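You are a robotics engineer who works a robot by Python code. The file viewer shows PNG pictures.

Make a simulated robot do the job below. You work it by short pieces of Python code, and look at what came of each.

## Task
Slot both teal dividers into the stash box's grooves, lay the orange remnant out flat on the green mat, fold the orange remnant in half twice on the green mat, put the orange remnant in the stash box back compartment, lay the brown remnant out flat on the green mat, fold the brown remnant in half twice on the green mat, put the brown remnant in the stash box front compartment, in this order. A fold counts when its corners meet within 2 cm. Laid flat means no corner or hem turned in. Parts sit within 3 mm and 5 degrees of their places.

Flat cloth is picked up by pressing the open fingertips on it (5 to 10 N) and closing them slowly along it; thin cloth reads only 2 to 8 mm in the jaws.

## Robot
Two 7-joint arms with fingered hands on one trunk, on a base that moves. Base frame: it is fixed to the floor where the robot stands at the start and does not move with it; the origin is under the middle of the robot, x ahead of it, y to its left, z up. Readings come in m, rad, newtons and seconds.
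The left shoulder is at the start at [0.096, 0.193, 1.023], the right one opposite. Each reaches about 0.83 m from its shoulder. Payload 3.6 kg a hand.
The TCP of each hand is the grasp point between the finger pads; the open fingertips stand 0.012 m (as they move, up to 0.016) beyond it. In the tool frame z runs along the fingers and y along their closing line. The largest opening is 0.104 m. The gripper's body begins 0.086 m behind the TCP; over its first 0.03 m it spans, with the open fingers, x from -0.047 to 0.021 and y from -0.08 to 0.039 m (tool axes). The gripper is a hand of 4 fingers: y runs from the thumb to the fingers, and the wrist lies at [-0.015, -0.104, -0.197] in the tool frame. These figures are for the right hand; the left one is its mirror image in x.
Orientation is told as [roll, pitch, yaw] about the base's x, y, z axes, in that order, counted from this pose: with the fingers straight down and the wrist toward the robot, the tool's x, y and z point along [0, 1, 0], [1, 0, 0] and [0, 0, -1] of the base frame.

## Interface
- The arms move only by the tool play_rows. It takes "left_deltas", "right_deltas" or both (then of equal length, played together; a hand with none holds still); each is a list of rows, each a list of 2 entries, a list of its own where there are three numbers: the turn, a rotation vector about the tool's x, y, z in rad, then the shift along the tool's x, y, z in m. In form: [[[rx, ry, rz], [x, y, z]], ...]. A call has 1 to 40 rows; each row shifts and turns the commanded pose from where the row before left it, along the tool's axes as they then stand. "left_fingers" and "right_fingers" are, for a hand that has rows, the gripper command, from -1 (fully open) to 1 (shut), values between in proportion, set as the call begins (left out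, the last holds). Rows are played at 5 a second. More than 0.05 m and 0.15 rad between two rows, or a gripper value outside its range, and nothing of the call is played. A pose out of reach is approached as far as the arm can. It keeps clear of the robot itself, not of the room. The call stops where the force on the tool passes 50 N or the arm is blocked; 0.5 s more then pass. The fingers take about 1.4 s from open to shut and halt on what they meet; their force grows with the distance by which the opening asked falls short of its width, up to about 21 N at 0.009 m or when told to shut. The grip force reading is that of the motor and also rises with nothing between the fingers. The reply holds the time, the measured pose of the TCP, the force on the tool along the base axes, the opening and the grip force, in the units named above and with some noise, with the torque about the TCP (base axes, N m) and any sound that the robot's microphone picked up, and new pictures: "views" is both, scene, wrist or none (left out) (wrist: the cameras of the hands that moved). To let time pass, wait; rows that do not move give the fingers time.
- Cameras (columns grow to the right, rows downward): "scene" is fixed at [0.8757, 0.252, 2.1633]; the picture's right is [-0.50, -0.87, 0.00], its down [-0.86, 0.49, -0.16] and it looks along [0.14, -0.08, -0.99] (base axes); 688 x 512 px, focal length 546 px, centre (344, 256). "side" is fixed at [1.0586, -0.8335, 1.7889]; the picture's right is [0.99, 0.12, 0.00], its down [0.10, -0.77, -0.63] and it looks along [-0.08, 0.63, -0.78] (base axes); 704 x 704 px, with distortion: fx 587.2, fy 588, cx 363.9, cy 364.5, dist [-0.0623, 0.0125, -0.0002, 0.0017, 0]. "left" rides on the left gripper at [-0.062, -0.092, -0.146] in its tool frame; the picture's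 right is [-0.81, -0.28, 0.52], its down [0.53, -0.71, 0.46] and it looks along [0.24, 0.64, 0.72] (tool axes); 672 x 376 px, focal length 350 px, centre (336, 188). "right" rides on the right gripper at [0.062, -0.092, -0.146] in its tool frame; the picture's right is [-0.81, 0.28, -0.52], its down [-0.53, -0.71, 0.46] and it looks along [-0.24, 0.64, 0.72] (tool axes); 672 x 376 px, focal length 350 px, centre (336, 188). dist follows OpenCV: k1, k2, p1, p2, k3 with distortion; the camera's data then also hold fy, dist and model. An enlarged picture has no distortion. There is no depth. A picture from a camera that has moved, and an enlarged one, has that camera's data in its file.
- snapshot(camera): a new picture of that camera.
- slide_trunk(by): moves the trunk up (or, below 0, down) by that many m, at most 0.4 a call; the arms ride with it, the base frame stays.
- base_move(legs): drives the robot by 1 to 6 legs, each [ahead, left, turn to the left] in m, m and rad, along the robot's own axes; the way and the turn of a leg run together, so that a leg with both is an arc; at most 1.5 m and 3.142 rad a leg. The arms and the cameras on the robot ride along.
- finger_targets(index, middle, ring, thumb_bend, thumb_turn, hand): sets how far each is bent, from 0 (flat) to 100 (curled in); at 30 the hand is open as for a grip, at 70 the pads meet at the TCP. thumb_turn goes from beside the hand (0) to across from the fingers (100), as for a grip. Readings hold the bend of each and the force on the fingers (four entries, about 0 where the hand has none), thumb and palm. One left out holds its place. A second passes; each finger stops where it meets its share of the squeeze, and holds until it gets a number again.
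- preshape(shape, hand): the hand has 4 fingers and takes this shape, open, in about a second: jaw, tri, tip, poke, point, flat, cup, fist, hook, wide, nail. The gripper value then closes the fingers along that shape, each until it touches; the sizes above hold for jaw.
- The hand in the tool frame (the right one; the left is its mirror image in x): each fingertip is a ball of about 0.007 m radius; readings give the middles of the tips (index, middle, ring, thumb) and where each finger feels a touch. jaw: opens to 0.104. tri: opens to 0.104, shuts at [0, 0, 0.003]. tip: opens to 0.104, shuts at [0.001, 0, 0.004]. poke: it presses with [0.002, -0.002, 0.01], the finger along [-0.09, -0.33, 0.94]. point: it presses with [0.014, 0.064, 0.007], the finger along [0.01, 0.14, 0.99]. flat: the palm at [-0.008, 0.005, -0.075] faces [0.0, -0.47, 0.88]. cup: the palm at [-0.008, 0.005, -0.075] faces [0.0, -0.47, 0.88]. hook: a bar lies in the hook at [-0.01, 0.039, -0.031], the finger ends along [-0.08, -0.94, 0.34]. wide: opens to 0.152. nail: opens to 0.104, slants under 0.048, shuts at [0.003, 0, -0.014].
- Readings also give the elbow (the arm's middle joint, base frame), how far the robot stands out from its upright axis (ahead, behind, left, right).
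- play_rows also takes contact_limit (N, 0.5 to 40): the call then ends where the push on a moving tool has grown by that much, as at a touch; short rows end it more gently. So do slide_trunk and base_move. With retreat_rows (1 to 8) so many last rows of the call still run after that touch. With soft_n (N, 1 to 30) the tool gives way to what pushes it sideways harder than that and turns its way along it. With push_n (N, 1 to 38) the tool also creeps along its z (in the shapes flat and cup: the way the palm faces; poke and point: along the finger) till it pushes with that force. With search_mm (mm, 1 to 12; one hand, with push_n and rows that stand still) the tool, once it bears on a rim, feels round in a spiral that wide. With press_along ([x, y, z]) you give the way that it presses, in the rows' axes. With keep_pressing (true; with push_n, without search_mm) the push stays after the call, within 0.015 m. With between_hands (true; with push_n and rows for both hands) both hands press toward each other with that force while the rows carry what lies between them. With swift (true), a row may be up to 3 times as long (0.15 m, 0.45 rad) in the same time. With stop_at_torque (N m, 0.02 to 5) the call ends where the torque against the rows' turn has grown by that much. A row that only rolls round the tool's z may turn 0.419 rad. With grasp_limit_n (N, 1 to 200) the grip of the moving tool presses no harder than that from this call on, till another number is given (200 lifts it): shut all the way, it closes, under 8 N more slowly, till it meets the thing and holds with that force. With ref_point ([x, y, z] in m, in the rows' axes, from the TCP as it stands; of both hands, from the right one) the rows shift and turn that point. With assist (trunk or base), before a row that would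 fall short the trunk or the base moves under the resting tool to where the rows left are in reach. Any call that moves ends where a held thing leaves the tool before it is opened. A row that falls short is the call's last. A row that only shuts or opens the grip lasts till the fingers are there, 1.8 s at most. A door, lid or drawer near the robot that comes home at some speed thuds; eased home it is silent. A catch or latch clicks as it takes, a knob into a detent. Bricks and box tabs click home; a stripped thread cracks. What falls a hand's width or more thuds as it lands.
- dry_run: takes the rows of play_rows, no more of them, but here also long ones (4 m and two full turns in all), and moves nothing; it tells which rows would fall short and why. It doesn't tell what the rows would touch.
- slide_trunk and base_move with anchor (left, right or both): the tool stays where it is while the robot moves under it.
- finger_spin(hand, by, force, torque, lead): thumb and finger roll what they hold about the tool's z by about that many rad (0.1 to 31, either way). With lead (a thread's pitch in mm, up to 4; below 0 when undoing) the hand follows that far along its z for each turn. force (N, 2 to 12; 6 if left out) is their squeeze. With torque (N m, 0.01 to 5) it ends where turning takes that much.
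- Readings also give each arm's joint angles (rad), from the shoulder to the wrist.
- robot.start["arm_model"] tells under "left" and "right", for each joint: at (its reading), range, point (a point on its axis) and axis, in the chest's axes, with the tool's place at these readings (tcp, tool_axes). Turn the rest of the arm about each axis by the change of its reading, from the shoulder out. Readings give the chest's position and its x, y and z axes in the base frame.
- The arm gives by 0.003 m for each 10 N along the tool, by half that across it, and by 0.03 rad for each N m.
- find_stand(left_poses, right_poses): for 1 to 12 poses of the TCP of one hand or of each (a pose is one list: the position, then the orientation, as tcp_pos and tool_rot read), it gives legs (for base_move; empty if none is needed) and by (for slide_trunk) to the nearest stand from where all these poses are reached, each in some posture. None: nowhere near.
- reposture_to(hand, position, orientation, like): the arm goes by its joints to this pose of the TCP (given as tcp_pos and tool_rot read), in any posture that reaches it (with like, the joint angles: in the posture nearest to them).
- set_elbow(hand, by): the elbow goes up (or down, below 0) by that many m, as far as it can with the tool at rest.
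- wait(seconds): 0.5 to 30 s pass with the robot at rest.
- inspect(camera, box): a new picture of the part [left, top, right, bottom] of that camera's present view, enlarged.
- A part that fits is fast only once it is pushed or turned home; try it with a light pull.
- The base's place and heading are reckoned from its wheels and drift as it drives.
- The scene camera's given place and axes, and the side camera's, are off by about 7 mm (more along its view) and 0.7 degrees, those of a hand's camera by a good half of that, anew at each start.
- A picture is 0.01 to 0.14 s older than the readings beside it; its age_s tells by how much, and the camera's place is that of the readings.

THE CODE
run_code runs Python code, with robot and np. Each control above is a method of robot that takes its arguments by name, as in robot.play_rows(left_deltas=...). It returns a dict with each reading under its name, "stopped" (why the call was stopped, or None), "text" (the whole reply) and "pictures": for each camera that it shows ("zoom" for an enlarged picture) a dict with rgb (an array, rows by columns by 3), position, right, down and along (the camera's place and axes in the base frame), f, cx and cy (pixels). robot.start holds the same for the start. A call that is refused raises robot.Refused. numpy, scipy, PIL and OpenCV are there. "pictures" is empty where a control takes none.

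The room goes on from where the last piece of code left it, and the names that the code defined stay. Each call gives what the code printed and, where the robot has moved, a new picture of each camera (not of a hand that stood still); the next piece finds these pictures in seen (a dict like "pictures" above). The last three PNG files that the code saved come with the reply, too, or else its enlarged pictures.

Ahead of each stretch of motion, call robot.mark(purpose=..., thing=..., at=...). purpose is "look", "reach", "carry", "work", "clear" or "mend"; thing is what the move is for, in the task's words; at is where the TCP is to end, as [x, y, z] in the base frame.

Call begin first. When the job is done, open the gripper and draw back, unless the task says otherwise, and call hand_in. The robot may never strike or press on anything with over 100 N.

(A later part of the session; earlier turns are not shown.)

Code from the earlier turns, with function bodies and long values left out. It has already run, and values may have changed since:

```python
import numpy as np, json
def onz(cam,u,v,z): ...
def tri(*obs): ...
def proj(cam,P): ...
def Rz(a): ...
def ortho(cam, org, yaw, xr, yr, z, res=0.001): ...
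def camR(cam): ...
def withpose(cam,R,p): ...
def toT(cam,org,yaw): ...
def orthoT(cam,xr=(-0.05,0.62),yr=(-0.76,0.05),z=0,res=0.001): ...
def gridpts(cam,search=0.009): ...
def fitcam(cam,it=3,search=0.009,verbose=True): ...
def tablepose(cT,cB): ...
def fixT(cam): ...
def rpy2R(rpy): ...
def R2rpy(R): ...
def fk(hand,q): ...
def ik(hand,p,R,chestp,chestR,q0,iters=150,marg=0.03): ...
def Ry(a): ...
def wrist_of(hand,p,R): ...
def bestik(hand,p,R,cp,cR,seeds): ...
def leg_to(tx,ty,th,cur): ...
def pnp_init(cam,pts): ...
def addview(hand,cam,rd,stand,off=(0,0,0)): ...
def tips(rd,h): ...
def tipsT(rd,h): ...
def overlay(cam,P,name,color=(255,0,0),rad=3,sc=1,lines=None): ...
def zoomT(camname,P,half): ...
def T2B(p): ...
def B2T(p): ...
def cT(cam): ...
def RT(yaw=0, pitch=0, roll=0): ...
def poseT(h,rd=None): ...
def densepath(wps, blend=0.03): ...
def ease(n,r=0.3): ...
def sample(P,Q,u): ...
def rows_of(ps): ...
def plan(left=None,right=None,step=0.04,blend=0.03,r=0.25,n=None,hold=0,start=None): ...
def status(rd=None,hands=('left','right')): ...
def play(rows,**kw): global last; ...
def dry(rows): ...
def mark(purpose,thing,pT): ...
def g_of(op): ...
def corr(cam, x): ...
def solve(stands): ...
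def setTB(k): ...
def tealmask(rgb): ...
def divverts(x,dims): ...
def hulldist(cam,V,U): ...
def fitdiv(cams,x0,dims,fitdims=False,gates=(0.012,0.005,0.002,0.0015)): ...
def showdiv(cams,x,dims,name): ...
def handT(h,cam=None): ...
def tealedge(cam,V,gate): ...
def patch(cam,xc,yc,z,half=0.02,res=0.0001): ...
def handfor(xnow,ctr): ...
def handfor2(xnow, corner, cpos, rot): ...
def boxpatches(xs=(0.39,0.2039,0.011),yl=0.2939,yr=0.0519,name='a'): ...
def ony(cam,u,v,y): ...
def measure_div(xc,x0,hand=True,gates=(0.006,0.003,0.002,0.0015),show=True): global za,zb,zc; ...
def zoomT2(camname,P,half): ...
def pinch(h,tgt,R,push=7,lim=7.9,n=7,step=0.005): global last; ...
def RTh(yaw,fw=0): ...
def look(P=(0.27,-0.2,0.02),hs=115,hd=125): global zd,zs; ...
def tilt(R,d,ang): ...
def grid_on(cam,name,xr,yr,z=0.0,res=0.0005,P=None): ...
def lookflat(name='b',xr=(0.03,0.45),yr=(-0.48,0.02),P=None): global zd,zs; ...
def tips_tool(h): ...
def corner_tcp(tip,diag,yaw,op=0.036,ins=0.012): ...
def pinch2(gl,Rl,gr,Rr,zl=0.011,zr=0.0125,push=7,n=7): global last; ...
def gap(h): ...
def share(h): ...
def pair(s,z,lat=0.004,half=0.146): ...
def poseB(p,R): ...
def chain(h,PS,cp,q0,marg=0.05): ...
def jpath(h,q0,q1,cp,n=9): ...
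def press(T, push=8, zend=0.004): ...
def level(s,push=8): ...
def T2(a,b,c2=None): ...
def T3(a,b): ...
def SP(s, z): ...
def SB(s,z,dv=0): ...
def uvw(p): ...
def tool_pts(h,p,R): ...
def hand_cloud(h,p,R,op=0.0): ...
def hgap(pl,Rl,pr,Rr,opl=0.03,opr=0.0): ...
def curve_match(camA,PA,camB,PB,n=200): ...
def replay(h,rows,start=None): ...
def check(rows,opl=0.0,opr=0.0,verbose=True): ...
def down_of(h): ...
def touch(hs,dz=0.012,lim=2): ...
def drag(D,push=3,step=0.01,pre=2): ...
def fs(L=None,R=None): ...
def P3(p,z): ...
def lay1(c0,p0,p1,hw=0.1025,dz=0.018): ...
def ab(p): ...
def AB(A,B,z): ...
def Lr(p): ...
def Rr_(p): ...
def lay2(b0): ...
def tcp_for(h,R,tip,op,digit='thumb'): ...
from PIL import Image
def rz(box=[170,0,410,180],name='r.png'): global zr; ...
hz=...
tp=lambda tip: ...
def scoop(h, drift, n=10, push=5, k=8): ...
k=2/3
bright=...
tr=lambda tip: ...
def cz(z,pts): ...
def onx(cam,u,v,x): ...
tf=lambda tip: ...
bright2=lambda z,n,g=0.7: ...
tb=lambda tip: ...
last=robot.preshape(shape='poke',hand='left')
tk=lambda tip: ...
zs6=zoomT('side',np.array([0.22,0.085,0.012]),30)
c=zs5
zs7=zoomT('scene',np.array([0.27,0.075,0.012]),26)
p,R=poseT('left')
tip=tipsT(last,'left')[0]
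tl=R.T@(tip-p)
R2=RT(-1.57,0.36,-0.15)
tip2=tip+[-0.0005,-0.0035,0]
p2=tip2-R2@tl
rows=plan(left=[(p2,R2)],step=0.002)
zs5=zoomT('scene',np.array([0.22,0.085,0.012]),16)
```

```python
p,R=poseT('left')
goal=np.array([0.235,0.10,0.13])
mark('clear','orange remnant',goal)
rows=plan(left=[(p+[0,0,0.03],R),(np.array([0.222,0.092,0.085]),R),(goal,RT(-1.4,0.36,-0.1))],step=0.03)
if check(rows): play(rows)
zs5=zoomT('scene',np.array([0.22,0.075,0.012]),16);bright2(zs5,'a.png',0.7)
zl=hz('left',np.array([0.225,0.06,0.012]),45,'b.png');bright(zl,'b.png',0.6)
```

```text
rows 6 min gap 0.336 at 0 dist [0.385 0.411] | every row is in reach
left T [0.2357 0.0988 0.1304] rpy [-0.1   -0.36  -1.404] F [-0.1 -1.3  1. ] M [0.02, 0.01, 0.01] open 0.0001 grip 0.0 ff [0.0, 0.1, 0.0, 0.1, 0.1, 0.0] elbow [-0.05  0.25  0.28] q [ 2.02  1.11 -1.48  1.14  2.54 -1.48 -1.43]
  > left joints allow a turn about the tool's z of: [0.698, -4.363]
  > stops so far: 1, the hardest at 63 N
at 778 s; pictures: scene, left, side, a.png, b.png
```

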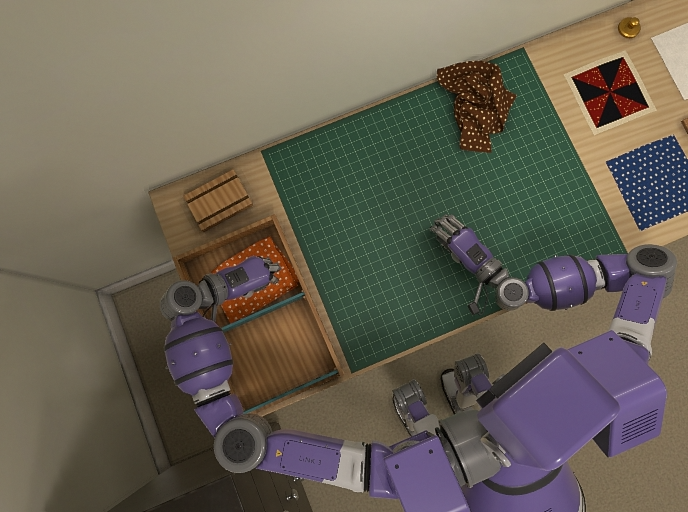

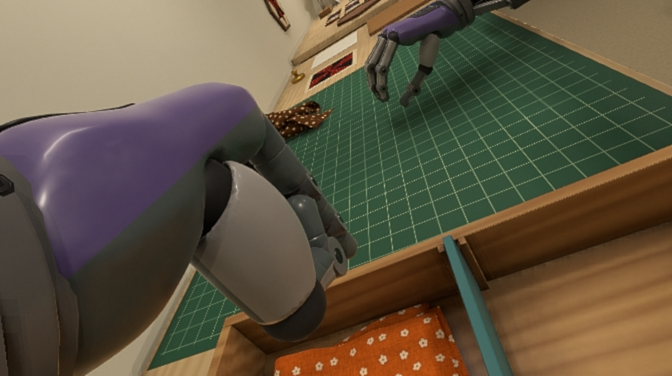

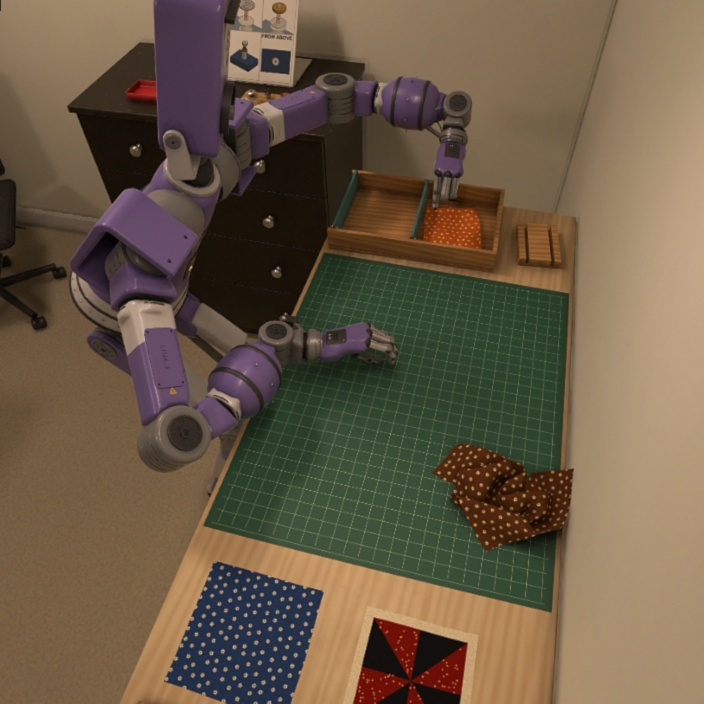

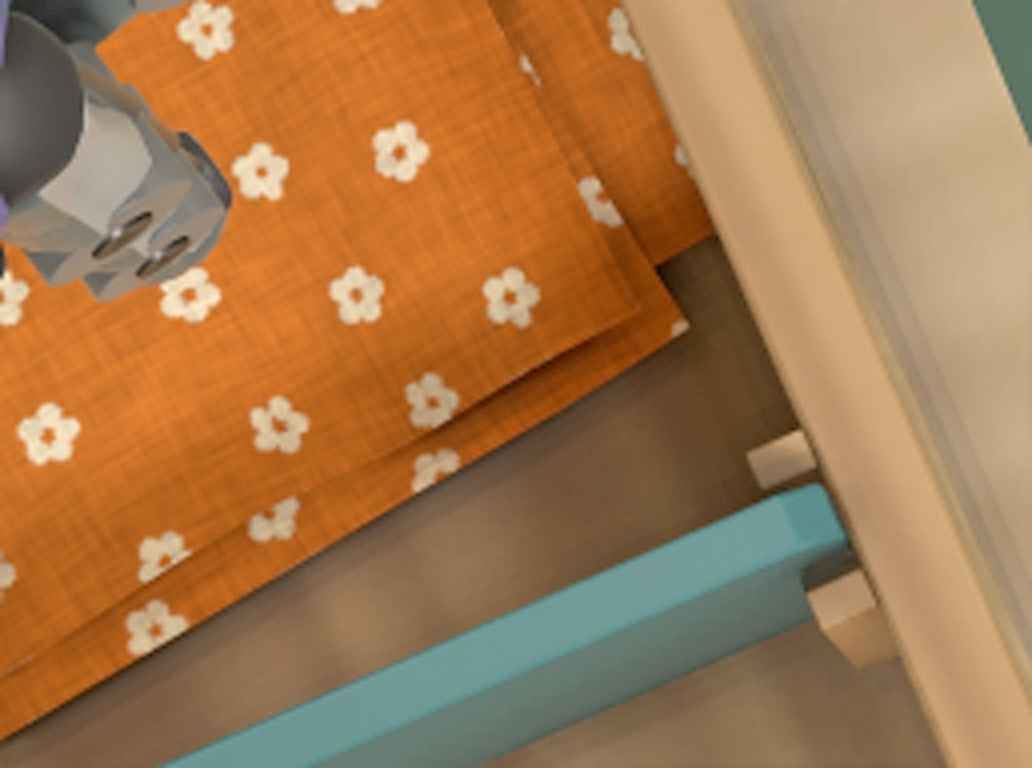

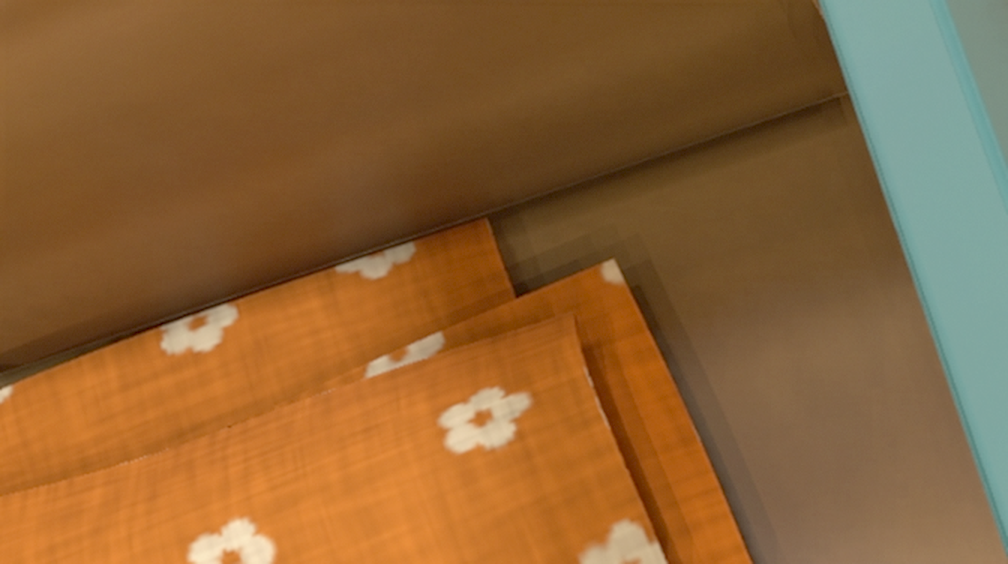

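```python
OL,r1=tri((zs5,640/1.5,313/1.5),(zl,573*k,313*k));IL,r2=tri((zs5,690/1.5,327/1.5),(zl,615*k,259*k))
print(OL.round(4),r1,IL.round(4),r2)
for z in (0.008,0.011):
    IR=onz(zl,487*k,218*k,z);ILz=onz(zl,615*k,259*k,z+0.001);OLz=onz(zl,573*k,313*k,z+0.004)
    print(z,IR.round(4),ILz.round(4),OLz.round(4),'d',np.linalg.norm(IR-ILz).round(4),np.linalg.norm(IR-OLz).round(4),np.linalg.norm(OLz-ILz).round(4))
zs8=zoomT('scene',np.array([0.29,0.17,0.012]),62);bright2(zs8,'a.png',0.7)
```

```text
[0.2226 0.0609 0.0083] [0.0006, 0.0006] [0.2194 0.0568 0.007 ] [0.0007, 0.0007]
0.008 [0.2265 0.0514 0.008 ] [0.2183 0.0583 0.009 ] [0.2211 0.0636 0.012 ] d 0.0108 0.0139 0.0067
0.011 [0.2257 0.0537 0.011 ] [0.2176 0.0606 0.012 ] [0.2204 0.0658 0.015 ] d 0.0107 0.0138 0.0066
at 778 s; pictures: a.png
```

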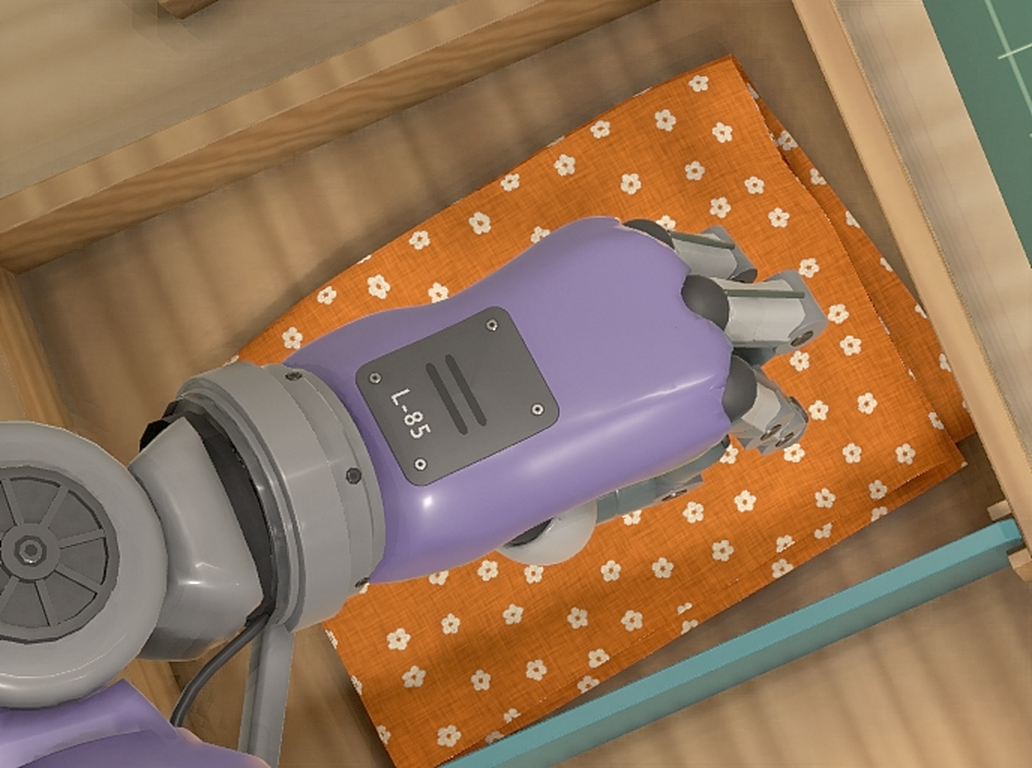

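```python
zb=zoomT('scene',np.array([0.47,-0.55,0.01]),66);bright2(zb,'a.png',0.55)
zd=zoomT('side',np.array([0.47,-0.55,0.01]),78);bright2(zd,'b.png',0.55)
zr=hz('right',np.array([0.47,-0.55,0.01]),110,'c.png');bright(zr,'c.png',0.55)
```

```text
at 778 s; pictures: a.png, b.png, c.png
```

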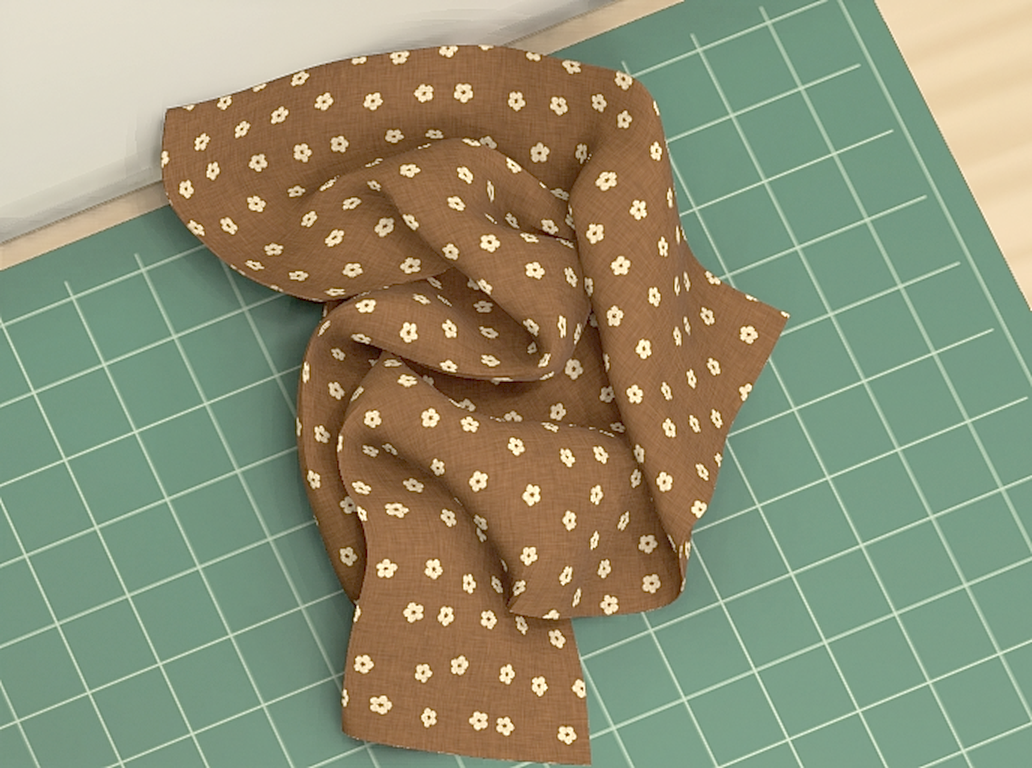

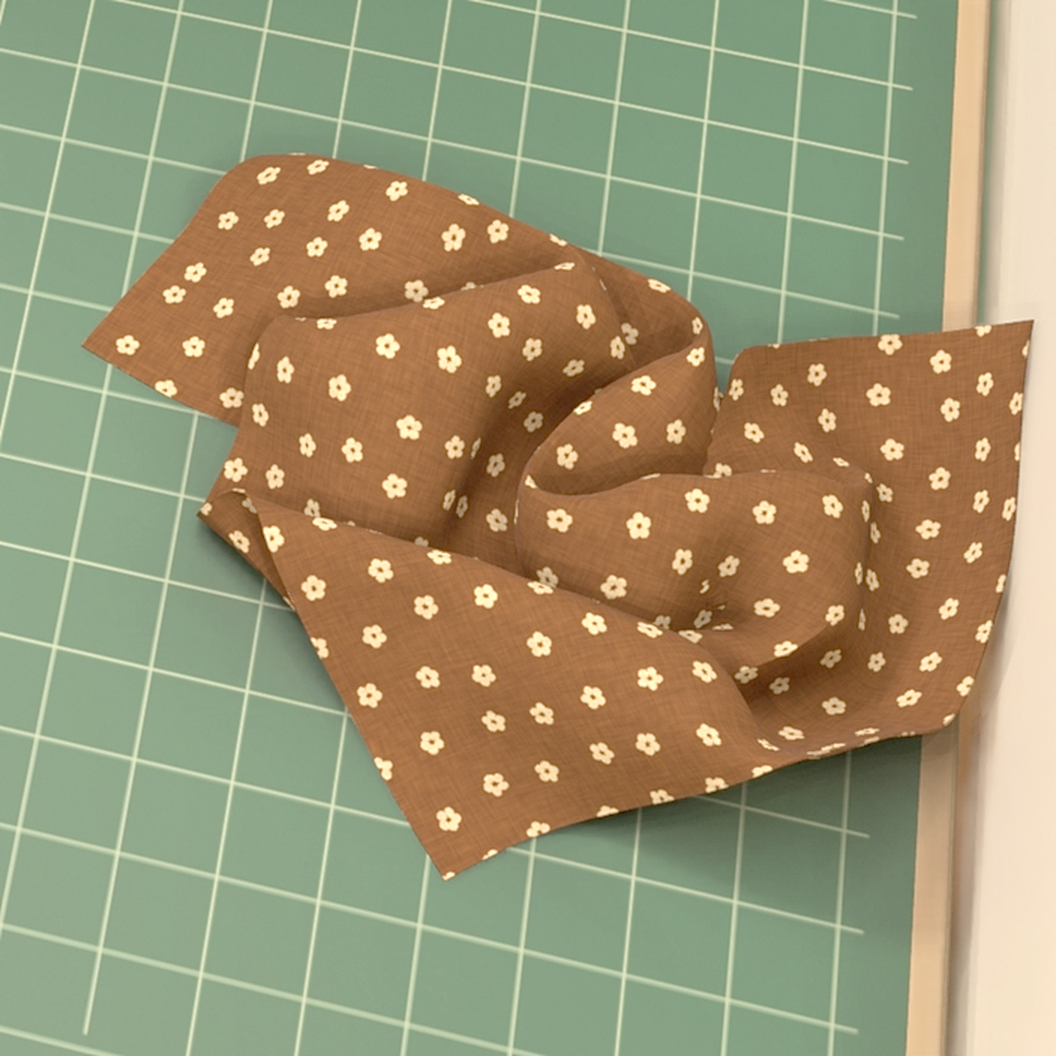

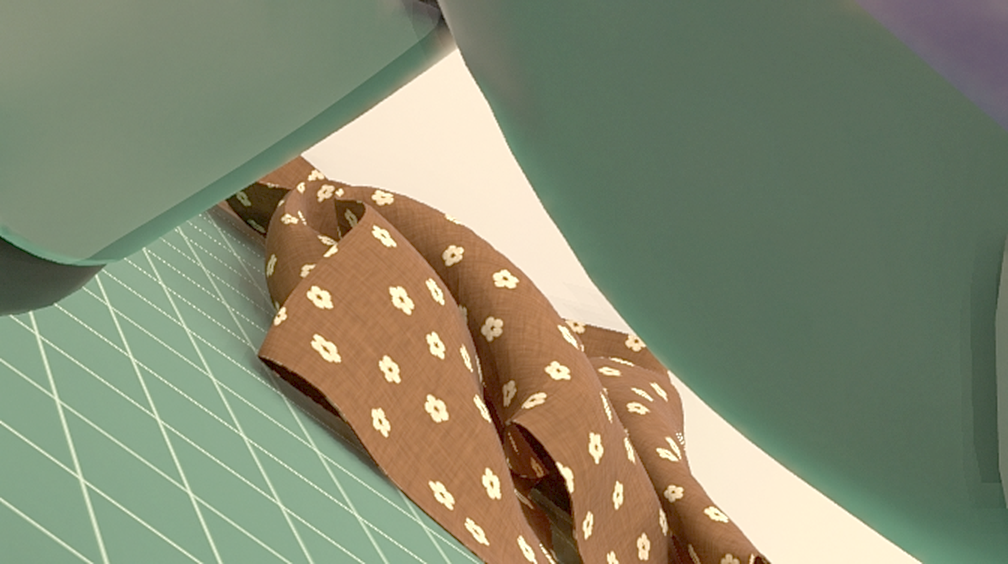

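```python
import linecache
ks=[k_ for k_ in linecache.cache if not k_.startswith('/')]
print(len(ks),ks[:3],ks[-3:])
import re
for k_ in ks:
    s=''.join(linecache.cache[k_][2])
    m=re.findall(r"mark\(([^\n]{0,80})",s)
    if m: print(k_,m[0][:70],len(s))
```

```text
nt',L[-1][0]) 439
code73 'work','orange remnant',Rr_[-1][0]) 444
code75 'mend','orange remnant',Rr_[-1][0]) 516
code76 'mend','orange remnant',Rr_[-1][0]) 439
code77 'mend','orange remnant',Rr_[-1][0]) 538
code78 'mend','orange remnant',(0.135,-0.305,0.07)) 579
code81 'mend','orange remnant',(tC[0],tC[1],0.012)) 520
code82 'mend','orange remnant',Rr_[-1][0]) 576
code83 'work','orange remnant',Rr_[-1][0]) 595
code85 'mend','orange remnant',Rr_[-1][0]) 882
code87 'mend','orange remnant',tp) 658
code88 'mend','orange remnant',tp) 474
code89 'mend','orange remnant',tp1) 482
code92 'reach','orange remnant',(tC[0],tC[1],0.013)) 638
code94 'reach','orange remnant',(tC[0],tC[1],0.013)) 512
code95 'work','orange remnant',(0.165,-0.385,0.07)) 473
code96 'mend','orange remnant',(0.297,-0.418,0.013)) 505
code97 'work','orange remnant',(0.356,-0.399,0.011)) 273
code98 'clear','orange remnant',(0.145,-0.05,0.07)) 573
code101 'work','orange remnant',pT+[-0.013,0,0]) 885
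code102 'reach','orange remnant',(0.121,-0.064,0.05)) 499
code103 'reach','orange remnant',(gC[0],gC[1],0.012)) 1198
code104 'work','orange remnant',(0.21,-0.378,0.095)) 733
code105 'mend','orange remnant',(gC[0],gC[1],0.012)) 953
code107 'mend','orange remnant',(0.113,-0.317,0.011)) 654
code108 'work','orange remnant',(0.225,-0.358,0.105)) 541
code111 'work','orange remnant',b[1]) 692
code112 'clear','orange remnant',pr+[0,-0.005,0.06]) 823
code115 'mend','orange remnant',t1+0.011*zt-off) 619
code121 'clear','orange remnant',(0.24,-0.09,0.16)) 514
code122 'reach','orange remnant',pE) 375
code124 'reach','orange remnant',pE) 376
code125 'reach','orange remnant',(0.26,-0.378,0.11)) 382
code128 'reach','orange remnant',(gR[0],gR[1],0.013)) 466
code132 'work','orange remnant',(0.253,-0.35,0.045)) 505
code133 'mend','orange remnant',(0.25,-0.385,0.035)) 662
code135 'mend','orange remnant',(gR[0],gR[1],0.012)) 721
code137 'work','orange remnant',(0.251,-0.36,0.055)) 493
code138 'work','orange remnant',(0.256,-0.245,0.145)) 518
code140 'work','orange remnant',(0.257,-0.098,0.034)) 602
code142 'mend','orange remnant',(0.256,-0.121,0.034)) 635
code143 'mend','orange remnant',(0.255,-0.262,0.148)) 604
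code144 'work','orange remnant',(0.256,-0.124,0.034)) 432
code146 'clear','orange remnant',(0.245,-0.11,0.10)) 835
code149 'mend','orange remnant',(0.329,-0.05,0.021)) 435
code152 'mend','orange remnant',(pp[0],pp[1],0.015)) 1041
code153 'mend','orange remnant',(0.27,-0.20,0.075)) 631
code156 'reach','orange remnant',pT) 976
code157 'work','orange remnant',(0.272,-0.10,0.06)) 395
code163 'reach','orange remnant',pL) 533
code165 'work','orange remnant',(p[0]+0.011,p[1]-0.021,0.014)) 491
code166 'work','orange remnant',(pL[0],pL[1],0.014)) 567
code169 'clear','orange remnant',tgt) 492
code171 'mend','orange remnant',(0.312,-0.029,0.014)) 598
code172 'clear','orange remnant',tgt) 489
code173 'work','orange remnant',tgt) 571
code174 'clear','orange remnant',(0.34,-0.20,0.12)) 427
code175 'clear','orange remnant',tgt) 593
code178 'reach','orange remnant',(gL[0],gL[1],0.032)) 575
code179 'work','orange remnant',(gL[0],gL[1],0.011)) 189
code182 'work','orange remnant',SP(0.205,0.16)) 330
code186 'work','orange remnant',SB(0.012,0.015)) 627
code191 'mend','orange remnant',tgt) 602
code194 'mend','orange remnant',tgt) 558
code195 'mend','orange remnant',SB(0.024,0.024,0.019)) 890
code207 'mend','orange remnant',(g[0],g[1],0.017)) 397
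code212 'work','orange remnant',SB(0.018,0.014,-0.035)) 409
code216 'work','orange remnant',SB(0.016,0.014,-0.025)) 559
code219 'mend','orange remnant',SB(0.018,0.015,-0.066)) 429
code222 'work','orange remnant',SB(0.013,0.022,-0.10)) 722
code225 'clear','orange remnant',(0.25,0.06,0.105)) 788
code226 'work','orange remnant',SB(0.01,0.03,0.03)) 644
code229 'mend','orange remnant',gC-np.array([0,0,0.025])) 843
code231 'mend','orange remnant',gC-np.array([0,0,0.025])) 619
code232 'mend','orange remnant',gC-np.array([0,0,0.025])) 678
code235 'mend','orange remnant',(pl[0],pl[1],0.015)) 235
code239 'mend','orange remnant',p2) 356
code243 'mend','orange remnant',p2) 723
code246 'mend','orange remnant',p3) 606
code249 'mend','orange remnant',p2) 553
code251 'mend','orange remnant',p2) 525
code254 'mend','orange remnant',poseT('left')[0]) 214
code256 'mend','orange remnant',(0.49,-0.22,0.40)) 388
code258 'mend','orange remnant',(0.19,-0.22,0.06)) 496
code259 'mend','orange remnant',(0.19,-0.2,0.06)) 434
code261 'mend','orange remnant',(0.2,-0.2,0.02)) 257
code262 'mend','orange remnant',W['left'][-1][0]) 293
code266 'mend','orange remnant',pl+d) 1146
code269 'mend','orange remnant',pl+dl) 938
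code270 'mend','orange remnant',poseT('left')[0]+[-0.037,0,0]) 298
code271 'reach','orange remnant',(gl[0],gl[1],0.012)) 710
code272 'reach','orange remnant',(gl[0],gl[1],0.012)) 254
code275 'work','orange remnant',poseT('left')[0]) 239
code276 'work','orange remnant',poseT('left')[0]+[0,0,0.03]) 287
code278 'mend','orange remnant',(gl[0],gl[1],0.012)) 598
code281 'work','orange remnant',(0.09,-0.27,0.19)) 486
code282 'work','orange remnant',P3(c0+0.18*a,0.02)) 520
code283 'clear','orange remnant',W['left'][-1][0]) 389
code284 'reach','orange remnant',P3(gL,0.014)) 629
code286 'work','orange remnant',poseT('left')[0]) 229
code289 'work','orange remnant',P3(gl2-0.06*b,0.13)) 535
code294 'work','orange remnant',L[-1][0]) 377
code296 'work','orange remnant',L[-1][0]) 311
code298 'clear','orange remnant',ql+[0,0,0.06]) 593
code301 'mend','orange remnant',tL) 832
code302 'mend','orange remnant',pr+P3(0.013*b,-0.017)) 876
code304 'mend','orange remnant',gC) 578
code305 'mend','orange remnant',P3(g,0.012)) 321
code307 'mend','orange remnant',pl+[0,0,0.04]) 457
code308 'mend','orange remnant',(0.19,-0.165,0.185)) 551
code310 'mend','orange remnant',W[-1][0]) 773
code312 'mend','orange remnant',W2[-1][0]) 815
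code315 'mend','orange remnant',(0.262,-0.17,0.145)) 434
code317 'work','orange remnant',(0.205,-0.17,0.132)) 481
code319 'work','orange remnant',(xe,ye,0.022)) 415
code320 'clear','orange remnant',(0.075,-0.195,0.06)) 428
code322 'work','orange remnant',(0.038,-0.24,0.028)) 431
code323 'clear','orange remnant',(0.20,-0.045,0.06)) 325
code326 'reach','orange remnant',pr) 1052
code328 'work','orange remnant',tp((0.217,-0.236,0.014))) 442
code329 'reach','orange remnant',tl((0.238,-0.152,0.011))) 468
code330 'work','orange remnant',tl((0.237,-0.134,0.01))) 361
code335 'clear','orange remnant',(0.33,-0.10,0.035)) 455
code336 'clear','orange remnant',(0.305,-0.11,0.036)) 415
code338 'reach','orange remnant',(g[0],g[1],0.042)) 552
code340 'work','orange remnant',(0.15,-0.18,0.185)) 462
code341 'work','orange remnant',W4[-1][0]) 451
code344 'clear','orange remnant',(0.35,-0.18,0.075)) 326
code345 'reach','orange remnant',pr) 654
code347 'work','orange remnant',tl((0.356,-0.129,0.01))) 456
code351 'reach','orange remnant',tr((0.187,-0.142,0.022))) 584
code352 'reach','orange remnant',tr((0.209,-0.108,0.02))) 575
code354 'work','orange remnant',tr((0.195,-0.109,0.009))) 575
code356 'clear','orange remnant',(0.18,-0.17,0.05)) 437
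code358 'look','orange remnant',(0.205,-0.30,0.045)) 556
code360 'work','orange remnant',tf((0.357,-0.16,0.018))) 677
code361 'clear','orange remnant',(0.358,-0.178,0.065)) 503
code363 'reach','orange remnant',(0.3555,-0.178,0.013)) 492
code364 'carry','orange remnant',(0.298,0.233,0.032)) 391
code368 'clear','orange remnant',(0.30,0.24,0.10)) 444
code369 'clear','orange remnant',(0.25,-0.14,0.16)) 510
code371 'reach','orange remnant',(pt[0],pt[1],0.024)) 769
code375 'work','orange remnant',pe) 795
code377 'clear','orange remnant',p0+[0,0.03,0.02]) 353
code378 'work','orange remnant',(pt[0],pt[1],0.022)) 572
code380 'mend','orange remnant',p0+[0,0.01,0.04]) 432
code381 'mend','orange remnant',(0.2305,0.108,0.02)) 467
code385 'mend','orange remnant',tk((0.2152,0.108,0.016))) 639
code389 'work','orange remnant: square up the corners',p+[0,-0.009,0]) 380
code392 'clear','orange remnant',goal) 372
at 778 s; pictures: none, as the robot has not moved
```

```python
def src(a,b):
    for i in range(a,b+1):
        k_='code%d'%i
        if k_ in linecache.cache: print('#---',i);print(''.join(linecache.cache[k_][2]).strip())
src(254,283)
```

```text
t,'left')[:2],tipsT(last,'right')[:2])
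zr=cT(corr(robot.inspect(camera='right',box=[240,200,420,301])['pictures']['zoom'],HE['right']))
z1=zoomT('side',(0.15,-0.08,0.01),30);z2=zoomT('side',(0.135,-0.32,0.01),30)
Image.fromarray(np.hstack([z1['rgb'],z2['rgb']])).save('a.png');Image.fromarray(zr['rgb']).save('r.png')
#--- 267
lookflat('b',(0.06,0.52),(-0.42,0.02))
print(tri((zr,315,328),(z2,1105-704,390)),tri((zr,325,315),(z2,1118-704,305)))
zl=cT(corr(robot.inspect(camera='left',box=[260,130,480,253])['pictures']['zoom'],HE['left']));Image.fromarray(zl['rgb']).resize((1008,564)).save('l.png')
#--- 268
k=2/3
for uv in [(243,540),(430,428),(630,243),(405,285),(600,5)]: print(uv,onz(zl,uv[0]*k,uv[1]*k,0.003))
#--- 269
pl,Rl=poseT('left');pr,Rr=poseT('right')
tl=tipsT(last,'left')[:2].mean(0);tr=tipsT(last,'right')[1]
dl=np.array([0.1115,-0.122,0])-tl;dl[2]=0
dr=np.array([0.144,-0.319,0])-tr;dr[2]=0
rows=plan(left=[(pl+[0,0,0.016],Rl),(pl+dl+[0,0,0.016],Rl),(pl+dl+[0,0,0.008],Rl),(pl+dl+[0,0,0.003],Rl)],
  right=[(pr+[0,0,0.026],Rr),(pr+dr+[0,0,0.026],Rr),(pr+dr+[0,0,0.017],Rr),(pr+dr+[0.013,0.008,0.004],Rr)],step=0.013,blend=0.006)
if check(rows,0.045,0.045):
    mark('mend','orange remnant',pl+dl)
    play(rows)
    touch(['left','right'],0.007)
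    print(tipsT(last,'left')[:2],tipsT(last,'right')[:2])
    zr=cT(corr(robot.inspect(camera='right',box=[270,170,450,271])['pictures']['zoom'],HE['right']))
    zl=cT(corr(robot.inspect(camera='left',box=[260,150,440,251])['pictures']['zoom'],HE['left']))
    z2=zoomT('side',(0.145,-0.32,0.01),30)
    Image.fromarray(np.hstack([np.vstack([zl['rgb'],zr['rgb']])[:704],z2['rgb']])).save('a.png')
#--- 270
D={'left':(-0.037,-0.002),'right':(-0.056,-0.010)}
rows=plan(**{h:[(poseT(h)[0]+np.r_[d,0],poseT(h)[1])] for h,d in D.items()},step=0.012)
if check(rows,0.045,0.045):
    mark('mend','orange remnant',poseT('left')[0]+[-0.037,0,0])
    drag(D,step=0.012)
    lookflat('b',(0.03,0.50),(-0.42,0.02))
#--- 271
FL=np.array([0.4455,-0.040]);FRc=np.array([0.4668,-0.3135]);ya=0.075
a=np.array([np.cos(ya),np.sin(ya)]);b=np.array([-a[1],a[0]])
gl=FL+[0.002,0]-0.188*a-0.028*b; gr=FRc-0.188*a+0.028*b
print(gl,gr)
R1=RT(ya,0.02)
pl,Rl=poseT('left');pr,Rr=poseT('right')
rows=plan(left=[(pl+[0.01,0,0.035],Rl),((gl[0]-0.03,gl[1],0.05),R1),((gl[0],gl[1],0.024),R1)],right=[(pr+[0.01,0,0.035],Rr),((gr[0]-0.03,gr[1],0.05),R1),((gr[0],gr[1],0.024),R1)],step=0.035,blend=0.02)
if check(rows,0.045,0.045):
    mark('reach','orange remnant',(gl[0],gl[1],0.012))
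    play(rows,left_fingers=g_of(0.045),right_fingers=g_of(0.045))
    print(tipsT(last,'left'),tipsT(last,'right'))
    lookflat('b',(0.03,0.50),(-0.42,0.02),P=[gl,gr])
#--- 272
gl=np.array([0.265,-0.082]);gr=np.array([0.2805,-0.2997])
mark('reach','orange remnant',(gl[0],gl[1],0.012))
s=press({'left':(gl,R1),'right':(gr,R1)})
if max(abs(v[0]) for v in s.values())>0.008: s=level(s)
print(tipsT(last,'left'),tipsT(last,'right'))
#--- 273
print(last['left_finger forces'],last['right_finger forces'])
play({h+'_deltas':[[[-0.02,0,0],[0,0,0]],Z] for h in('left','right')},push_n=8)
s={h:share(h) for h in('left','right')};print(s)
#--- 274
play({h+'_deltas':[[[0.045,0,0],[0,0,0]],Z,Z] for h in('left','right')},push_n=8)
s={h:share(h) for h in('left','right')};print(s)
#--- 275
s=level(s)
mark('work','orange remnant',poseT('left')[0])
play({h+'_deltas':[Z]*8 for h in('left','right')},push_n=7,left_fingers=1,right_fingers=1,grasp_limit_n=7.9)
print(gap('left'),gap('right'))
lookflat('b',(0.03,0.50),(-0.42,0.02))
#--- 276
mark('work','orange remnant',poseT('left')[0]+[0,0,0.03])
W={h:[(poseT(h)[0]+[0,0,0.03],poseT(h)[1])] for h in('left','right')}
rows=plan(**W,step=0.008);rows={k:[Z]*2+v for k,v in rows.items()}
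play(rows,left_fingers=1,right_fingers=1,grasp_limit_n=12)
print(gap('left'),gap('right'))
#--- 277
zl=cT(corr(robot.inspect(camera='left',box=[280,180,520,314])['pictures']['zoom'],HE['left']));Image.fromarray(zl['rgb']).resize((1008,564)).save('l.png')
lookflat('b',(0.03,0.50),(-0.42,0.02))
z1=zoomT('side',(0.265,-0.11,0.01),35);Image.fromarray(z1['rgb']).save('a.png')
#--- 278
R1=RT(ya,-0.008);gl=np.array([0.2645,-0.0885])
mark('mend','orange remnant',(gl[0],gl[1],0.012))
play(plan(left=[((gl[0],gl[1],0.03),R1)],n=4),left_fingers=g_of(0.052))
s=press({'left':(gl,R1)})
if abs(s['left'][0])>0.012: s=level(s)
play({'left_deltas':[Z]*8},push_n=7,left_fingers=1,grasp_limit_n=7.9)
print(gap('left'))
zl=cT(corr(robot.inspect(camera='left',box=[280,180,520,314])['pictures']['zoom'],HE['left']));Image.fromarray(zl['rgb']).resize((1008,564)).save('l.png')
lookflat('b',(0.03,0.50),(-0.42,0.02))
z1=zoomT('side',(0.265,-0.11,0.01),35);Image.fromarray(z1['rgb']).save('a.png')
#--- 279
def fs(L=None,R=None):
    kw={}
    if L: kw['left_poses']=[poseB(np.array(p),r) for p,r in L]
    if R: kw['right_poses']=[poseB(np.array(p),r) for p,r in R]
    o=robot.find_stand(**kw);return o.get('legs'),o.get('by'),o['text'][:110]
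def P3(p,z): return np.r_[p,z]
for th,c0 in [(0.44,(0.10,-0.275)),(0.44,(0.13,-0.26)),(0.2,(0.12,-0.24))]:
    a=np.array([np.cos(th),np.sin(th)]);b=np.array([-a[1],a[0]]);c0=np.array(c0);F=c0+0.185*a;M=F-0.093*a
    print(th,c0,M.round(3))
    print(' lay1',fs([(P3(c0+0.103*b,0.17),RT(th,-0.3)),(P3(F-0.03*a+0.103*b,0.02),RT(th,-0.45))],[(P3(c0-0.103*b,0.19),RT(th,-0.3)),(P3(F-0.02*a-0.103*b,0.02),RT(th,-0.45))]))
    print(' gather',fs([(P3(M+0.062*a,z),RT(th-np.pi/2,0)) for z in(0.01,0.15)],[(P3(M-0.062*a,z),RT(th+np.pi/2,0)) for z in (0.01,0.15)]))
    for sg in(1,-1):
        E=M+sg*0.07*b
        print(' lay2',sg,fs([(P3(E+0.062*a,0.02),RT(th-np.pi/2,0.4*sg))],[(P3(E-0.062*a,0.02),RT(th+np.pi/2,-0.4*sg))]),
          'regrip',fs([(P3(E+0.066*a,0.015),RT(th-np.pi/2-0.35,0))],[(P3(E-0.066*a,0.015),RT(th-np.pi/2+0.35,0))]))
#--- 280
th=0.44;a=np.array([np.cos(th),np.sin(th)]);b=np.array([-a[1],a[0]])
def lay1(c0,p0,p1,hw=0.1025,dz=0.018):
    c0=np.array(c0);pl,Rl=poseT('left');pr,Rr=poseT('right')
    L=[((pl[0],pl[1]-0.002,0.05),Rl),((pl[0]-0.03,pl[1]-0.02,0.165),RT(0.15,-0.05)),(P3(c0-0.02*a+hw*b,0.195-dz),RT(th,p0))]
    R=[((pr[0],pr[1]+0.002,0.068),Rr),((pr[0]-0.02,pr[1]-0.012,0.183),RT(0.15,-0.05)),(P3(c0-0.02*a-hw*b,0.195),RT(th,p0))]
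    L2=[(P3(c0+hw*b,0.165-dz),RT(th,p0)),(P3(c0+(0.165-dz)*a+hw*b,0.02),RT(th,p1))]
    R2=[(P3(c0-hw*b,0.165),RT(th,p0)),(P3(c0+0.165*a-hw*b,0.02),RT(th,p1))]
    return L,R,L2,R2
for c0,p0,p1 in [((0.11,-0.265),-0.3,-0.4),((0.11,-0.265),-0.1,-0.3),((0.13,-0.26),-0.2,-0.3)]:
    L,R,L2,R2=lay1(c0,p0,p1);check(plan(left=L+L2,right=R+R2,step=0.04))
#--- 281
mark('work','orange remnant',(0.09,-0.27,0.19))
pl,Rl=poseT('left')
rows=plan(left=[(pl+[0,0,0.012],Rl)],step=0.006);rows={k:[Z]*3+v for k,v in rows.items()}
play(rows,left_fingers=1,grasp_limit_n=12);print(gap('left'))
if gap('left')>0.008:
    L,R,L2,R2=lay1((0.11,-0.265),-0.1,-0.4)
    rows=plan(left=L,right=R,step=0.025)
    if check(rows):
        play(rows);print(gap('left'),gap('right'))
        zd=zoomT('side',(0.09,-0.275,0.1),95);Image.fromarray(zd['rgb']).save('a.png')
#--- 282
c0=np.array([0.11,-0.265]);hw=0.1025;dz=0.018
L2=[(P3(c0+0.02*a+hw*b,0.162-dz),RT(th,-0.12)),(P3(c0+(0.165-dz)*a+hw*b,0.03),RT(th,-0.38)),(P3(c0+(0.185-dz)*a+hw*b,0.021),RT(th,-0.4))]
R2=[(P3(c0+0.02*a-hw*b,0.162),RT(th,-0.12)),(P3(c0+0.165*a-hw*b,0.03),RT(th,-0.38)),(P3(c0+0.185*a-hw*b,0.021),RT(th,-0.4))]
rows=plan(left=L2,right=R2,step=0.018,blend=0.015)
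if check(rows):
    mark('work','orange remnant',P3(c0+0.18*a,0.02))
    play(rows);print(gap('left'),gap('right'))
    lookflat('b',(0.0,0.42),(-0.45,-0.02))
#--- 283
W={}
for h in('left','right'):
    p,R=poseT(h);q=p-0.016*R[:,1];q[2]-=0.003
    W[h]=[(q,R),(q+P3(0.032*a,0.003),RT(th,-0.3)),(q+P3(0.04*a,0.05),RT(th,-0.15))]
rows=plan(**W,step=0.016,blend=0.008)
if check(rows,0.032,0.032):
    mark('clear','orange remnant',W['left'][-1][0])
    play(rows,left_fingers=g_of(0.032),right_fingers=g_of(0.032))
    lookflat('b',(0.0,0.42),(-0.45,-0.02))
at 778 s; pictures: none, as the robot has not moved
```

```python
import cv2
from scipy import ndimage as ndi
from PIL import ImageDraw
def flowers(z,thr=None,amin=12):
    im=z['rgb'].astype(float);g=im[...,2]
    br=(im[...,0]>im[...,1]*1.15)&(im[...,0]>im[...,2]*1.5)&(im[...,0]<170)
    m=ndi.binary_fill_holes(ndi.binary_closing(br,iterations=4));m=ndi.binary_dilation(m,iterations=1)
    t=thr or 110
    f=ndi.binary_fill_holes((im[...,1]>t)&(im[...,0]>im[...,1])&m)
    lab,n=ndi.label(f);out=[]
    for i in range(1,n+1):
        ys,xs=np.nonzero(lab==i)
        if amin<=len(xs)<600: out.append((xs.mean()+0.5,ys.mean()+0.5,len(xs)))
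    return np.array(out)
fa=flowers(zb);fb=flowers(zd);print(len(fa),len(fb))
N_=tri((zb,590/1.5,765/1.5),(zd,82/1.5,346/1.5));Rc_=tri((zb,790/1.5,315/1.5),(zd,445/1.5,879/1.5));W_=tri((zb,167/1.5,108/1.5),(zd,1033/1.5,320/1.5))
print(N_,Rc_,W_)
man=[((567,734),(127,345)),((540,685),(193,346)),((580,688),(166,388)),((506,673),(224,308)),((505,726),(175,294)),((479,719),(195,272)),((459,665),(261,256)),((429,717),(228,220)),((423,672),(274,217)),((556,638),(232,398)),((379,704),(268,175)),((363,663),(317,166)),
((749,334),(449,820)),((707,316),(496,784)),((714,366),(432,742)),((744,392),(385,768)),((692,379),(495,721)),((676,335),(542,713)),((654,297),(592,697)),((644,349),(540,644)),((634,394),(486,596)),((670,427),(427,606)),((716,420),(370,695)),((695,423),(428,677)),((667,388),(483,675)),((615,316),(594,623)),((620,265),(650,678)),((663,246),(648,744)),((595,233),(703,672))]
for u,v in man:
    r=tri((zb,u[0]/1.5,u[1]/1.5),(zd,v[0]/1.5,v[1]/1.5));print(u,v,r[0].round(4),r[1][0])
```

```text
168 167
(array([ 0.3469, -0.521 ,  0.0001]), [0.0, 0.0]) (array([ 0.462 , -0.6471,  0.0011]), [0.0, 0.0]) (array([ 0.5915, -0.4733,  0.0391]), [0.0002, 0.0002])
(567, 734) (127, 345) [ 0.359  -0.5182  0.0011] 0.0001
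(540, 685) (193, 346) [ 0.3767 -0.5159  0.0043] 0.0001
(580, 688) (166, 388) [ 0.3716 -0.5287  0.0012] 0.0001
(506, 673) (224, 308) [ 0.3831 -0.5053  0.0098] 0.0002
(505, 726) (175, 294) [ 0.3691 -0.5002  0.0025] 0.0001
(479, 719) (195, 272) [ 0.3737 -0.4929  0.0042] 0.0003
(459, 665) (261, 256) [ 0.3901 -0.4902  0.0156] 0.0
(429, 717) (228, 220) [ 0.3798 -0.4767  0.0082] 0.0
(423, 672) (274, 217) [ 0.3919 -0.478   0.0172] 0.0001
(556, 638) (232, 398) [ 0.3896 -0.5281  0.0027] 0.0002
(379, 704) (268, 175) [ 0.3886 -0.4621  0.0125] 0.0003
(363, 663) (317, 166) [ 0.4012 -0.4605  0.0199] 0.0003
(749, 334) (449, 820) [ 0.4611 -0.6317  0.0013] 0.0
(707, 316) (496, 784) [ 0.4713 -0.6204  0.0039] 0.0
(714, 366) (432, 742) [ 0.454  -0.6141  0.0059] 0.0
(744, 392) (385, 768) [ 0.4436 -0.6217  0.0008] 0.0001
(692, 379) (495, 721) [ 0.4615 -0.6058  0.0036] 0.0079
(676, 335) (542, 713) [ 0.4734 -0.604   0.0115] 0.0065
(654, 297) (592, 697) [ 0.4851 -0.5998  0.0187] 0.0058
(644, 349) (540, 644) [ 0.4703 -0.5889  0.019 ] 0.0062
(634, 394) (486, 596) [ 0.4563 -0.5791  0.0196] 0.0052
(670, 427) (427, 606) [ 0.4418 -0.5852  0.0189] 0.0053
(716, 420) (370, 695) [ 0.4366 -0.6061  0.0072] 0.0002
(695, 423) (428, 677) [ 0.4446 -0.5989  0.0064] 0.0063
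(667, 388) (483, 675) [ 0.4586 -0.5953  0.0074] 0.006
(615, 316) (594, 623) [ 0.4824 -0.5825  0.0246] 0.0062
(620, 265) (650, 678) [ 0.4983 -0.5927  0.0221] 0.0059
(663, 246) (648, 744) [ 0.4997 -0.6095  0.0199] 0.0059
(595, 233) (703, 672) [ 0.5108 -0.589   0.0244] 0.0059
at 778 s; pictures: none, as the robot has not moved
```

```python
def match(za,zb_,fa,fb,tol=0.0006,zr=(-0.002,0.06)):
    res=[]
    for i,pa in enumerate(fa):
        c=[]
        for j,pb in enumerate(fb):
            p,r=tri((za,pa[0],pa[1]),(zb_,pb[0],pb[1]))
            if r[0]<tol and zr[0]<p[2]<zr[1]: c.append((r[0],j,p))
        res.append(c)
    return res
fa2=fa[fa[:,2]>40];fb2=fb[fb[:,2]>40]
M=match(zb,zd,fa2,fb2)
im=Image.fromarray((np.clip((zb['rgb']/255.)**0.55*1.1,0,1)*255).astype(np.uint8)).resize((1376,1024),Image.LANCZOS);d=ImageDraw.Draw(im)
for pa,c in zip(fa2,M):
    if c: d.text((pa[0]*2+10,pa[1]*2-4),'/'.join('%d'%round(x[2][2]*1000) for x in sorted(c,key=lambda t:t[0])),fill=(0,255,255))
im.save('a.png')
```

```text
at 778 s; pictures: a.png
```

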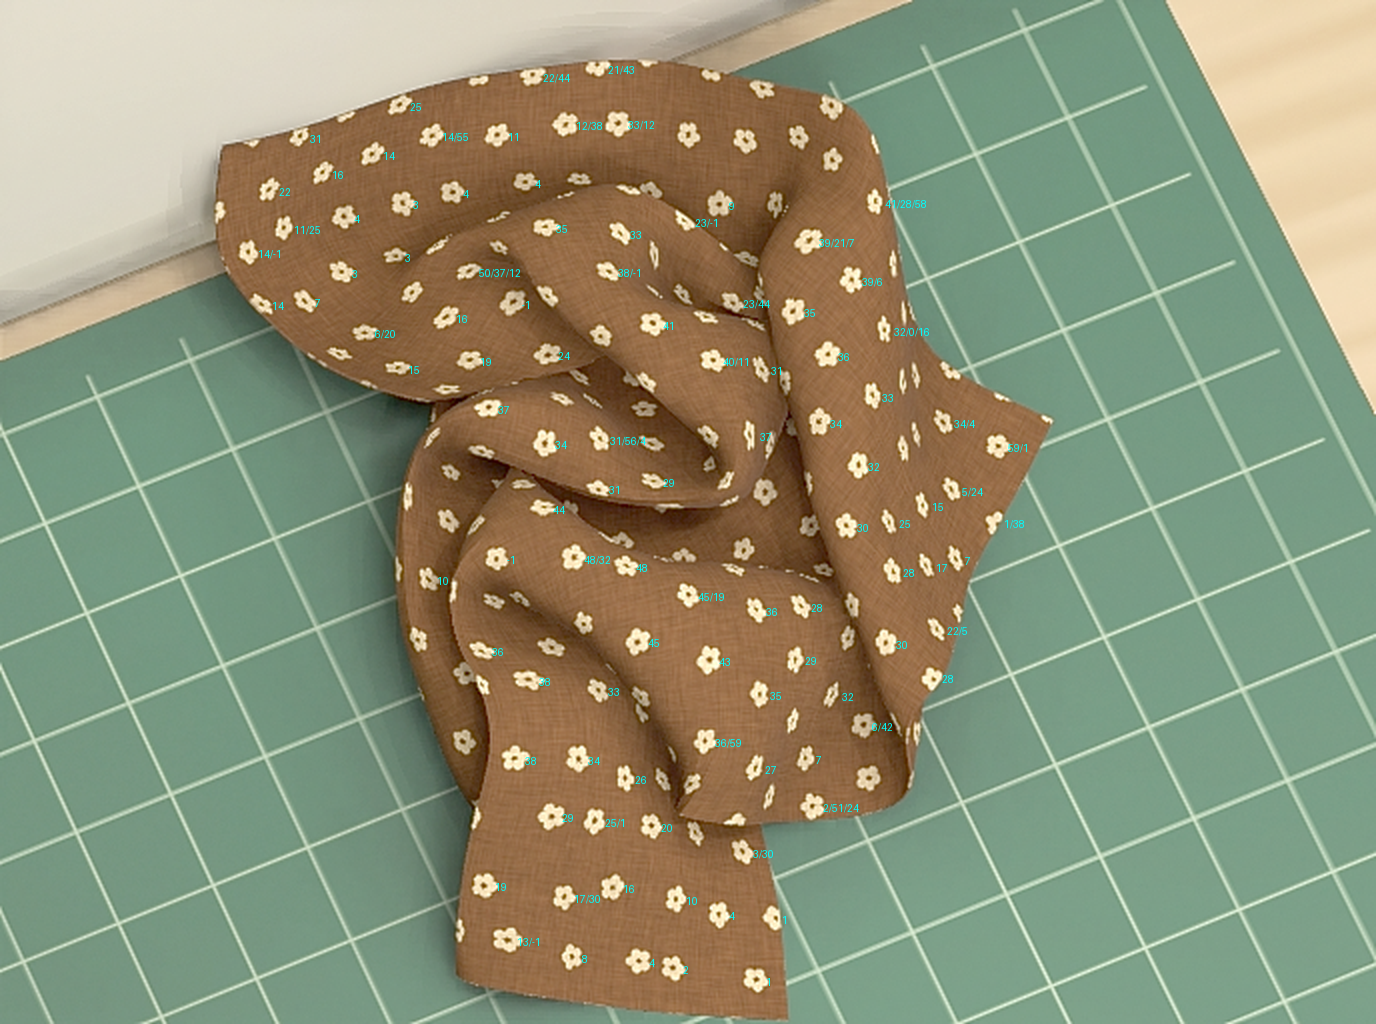

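```python
zr=hz('right',np.array([0.375,-0.50,0.008]),62,'a.png');bright(zr,'a.png',0.45)
print(proj(zr,np.array([[0.3469,-0.521,0],[0.3798,-0.4767,0.0082],[0.3886,-0.4621,0.0125],[0.462,-0.647,0]]))*1.5, zr['position'])
```

```text
[[ 731.9832  745.6525]
 [ 335.3406  313.5222]
 [ 233.7161  186.1539]
 [1084.4347  776.0265]] [ 0.0236 -0.2871  0.075 ]
at 778 s; pictures: a.png
```

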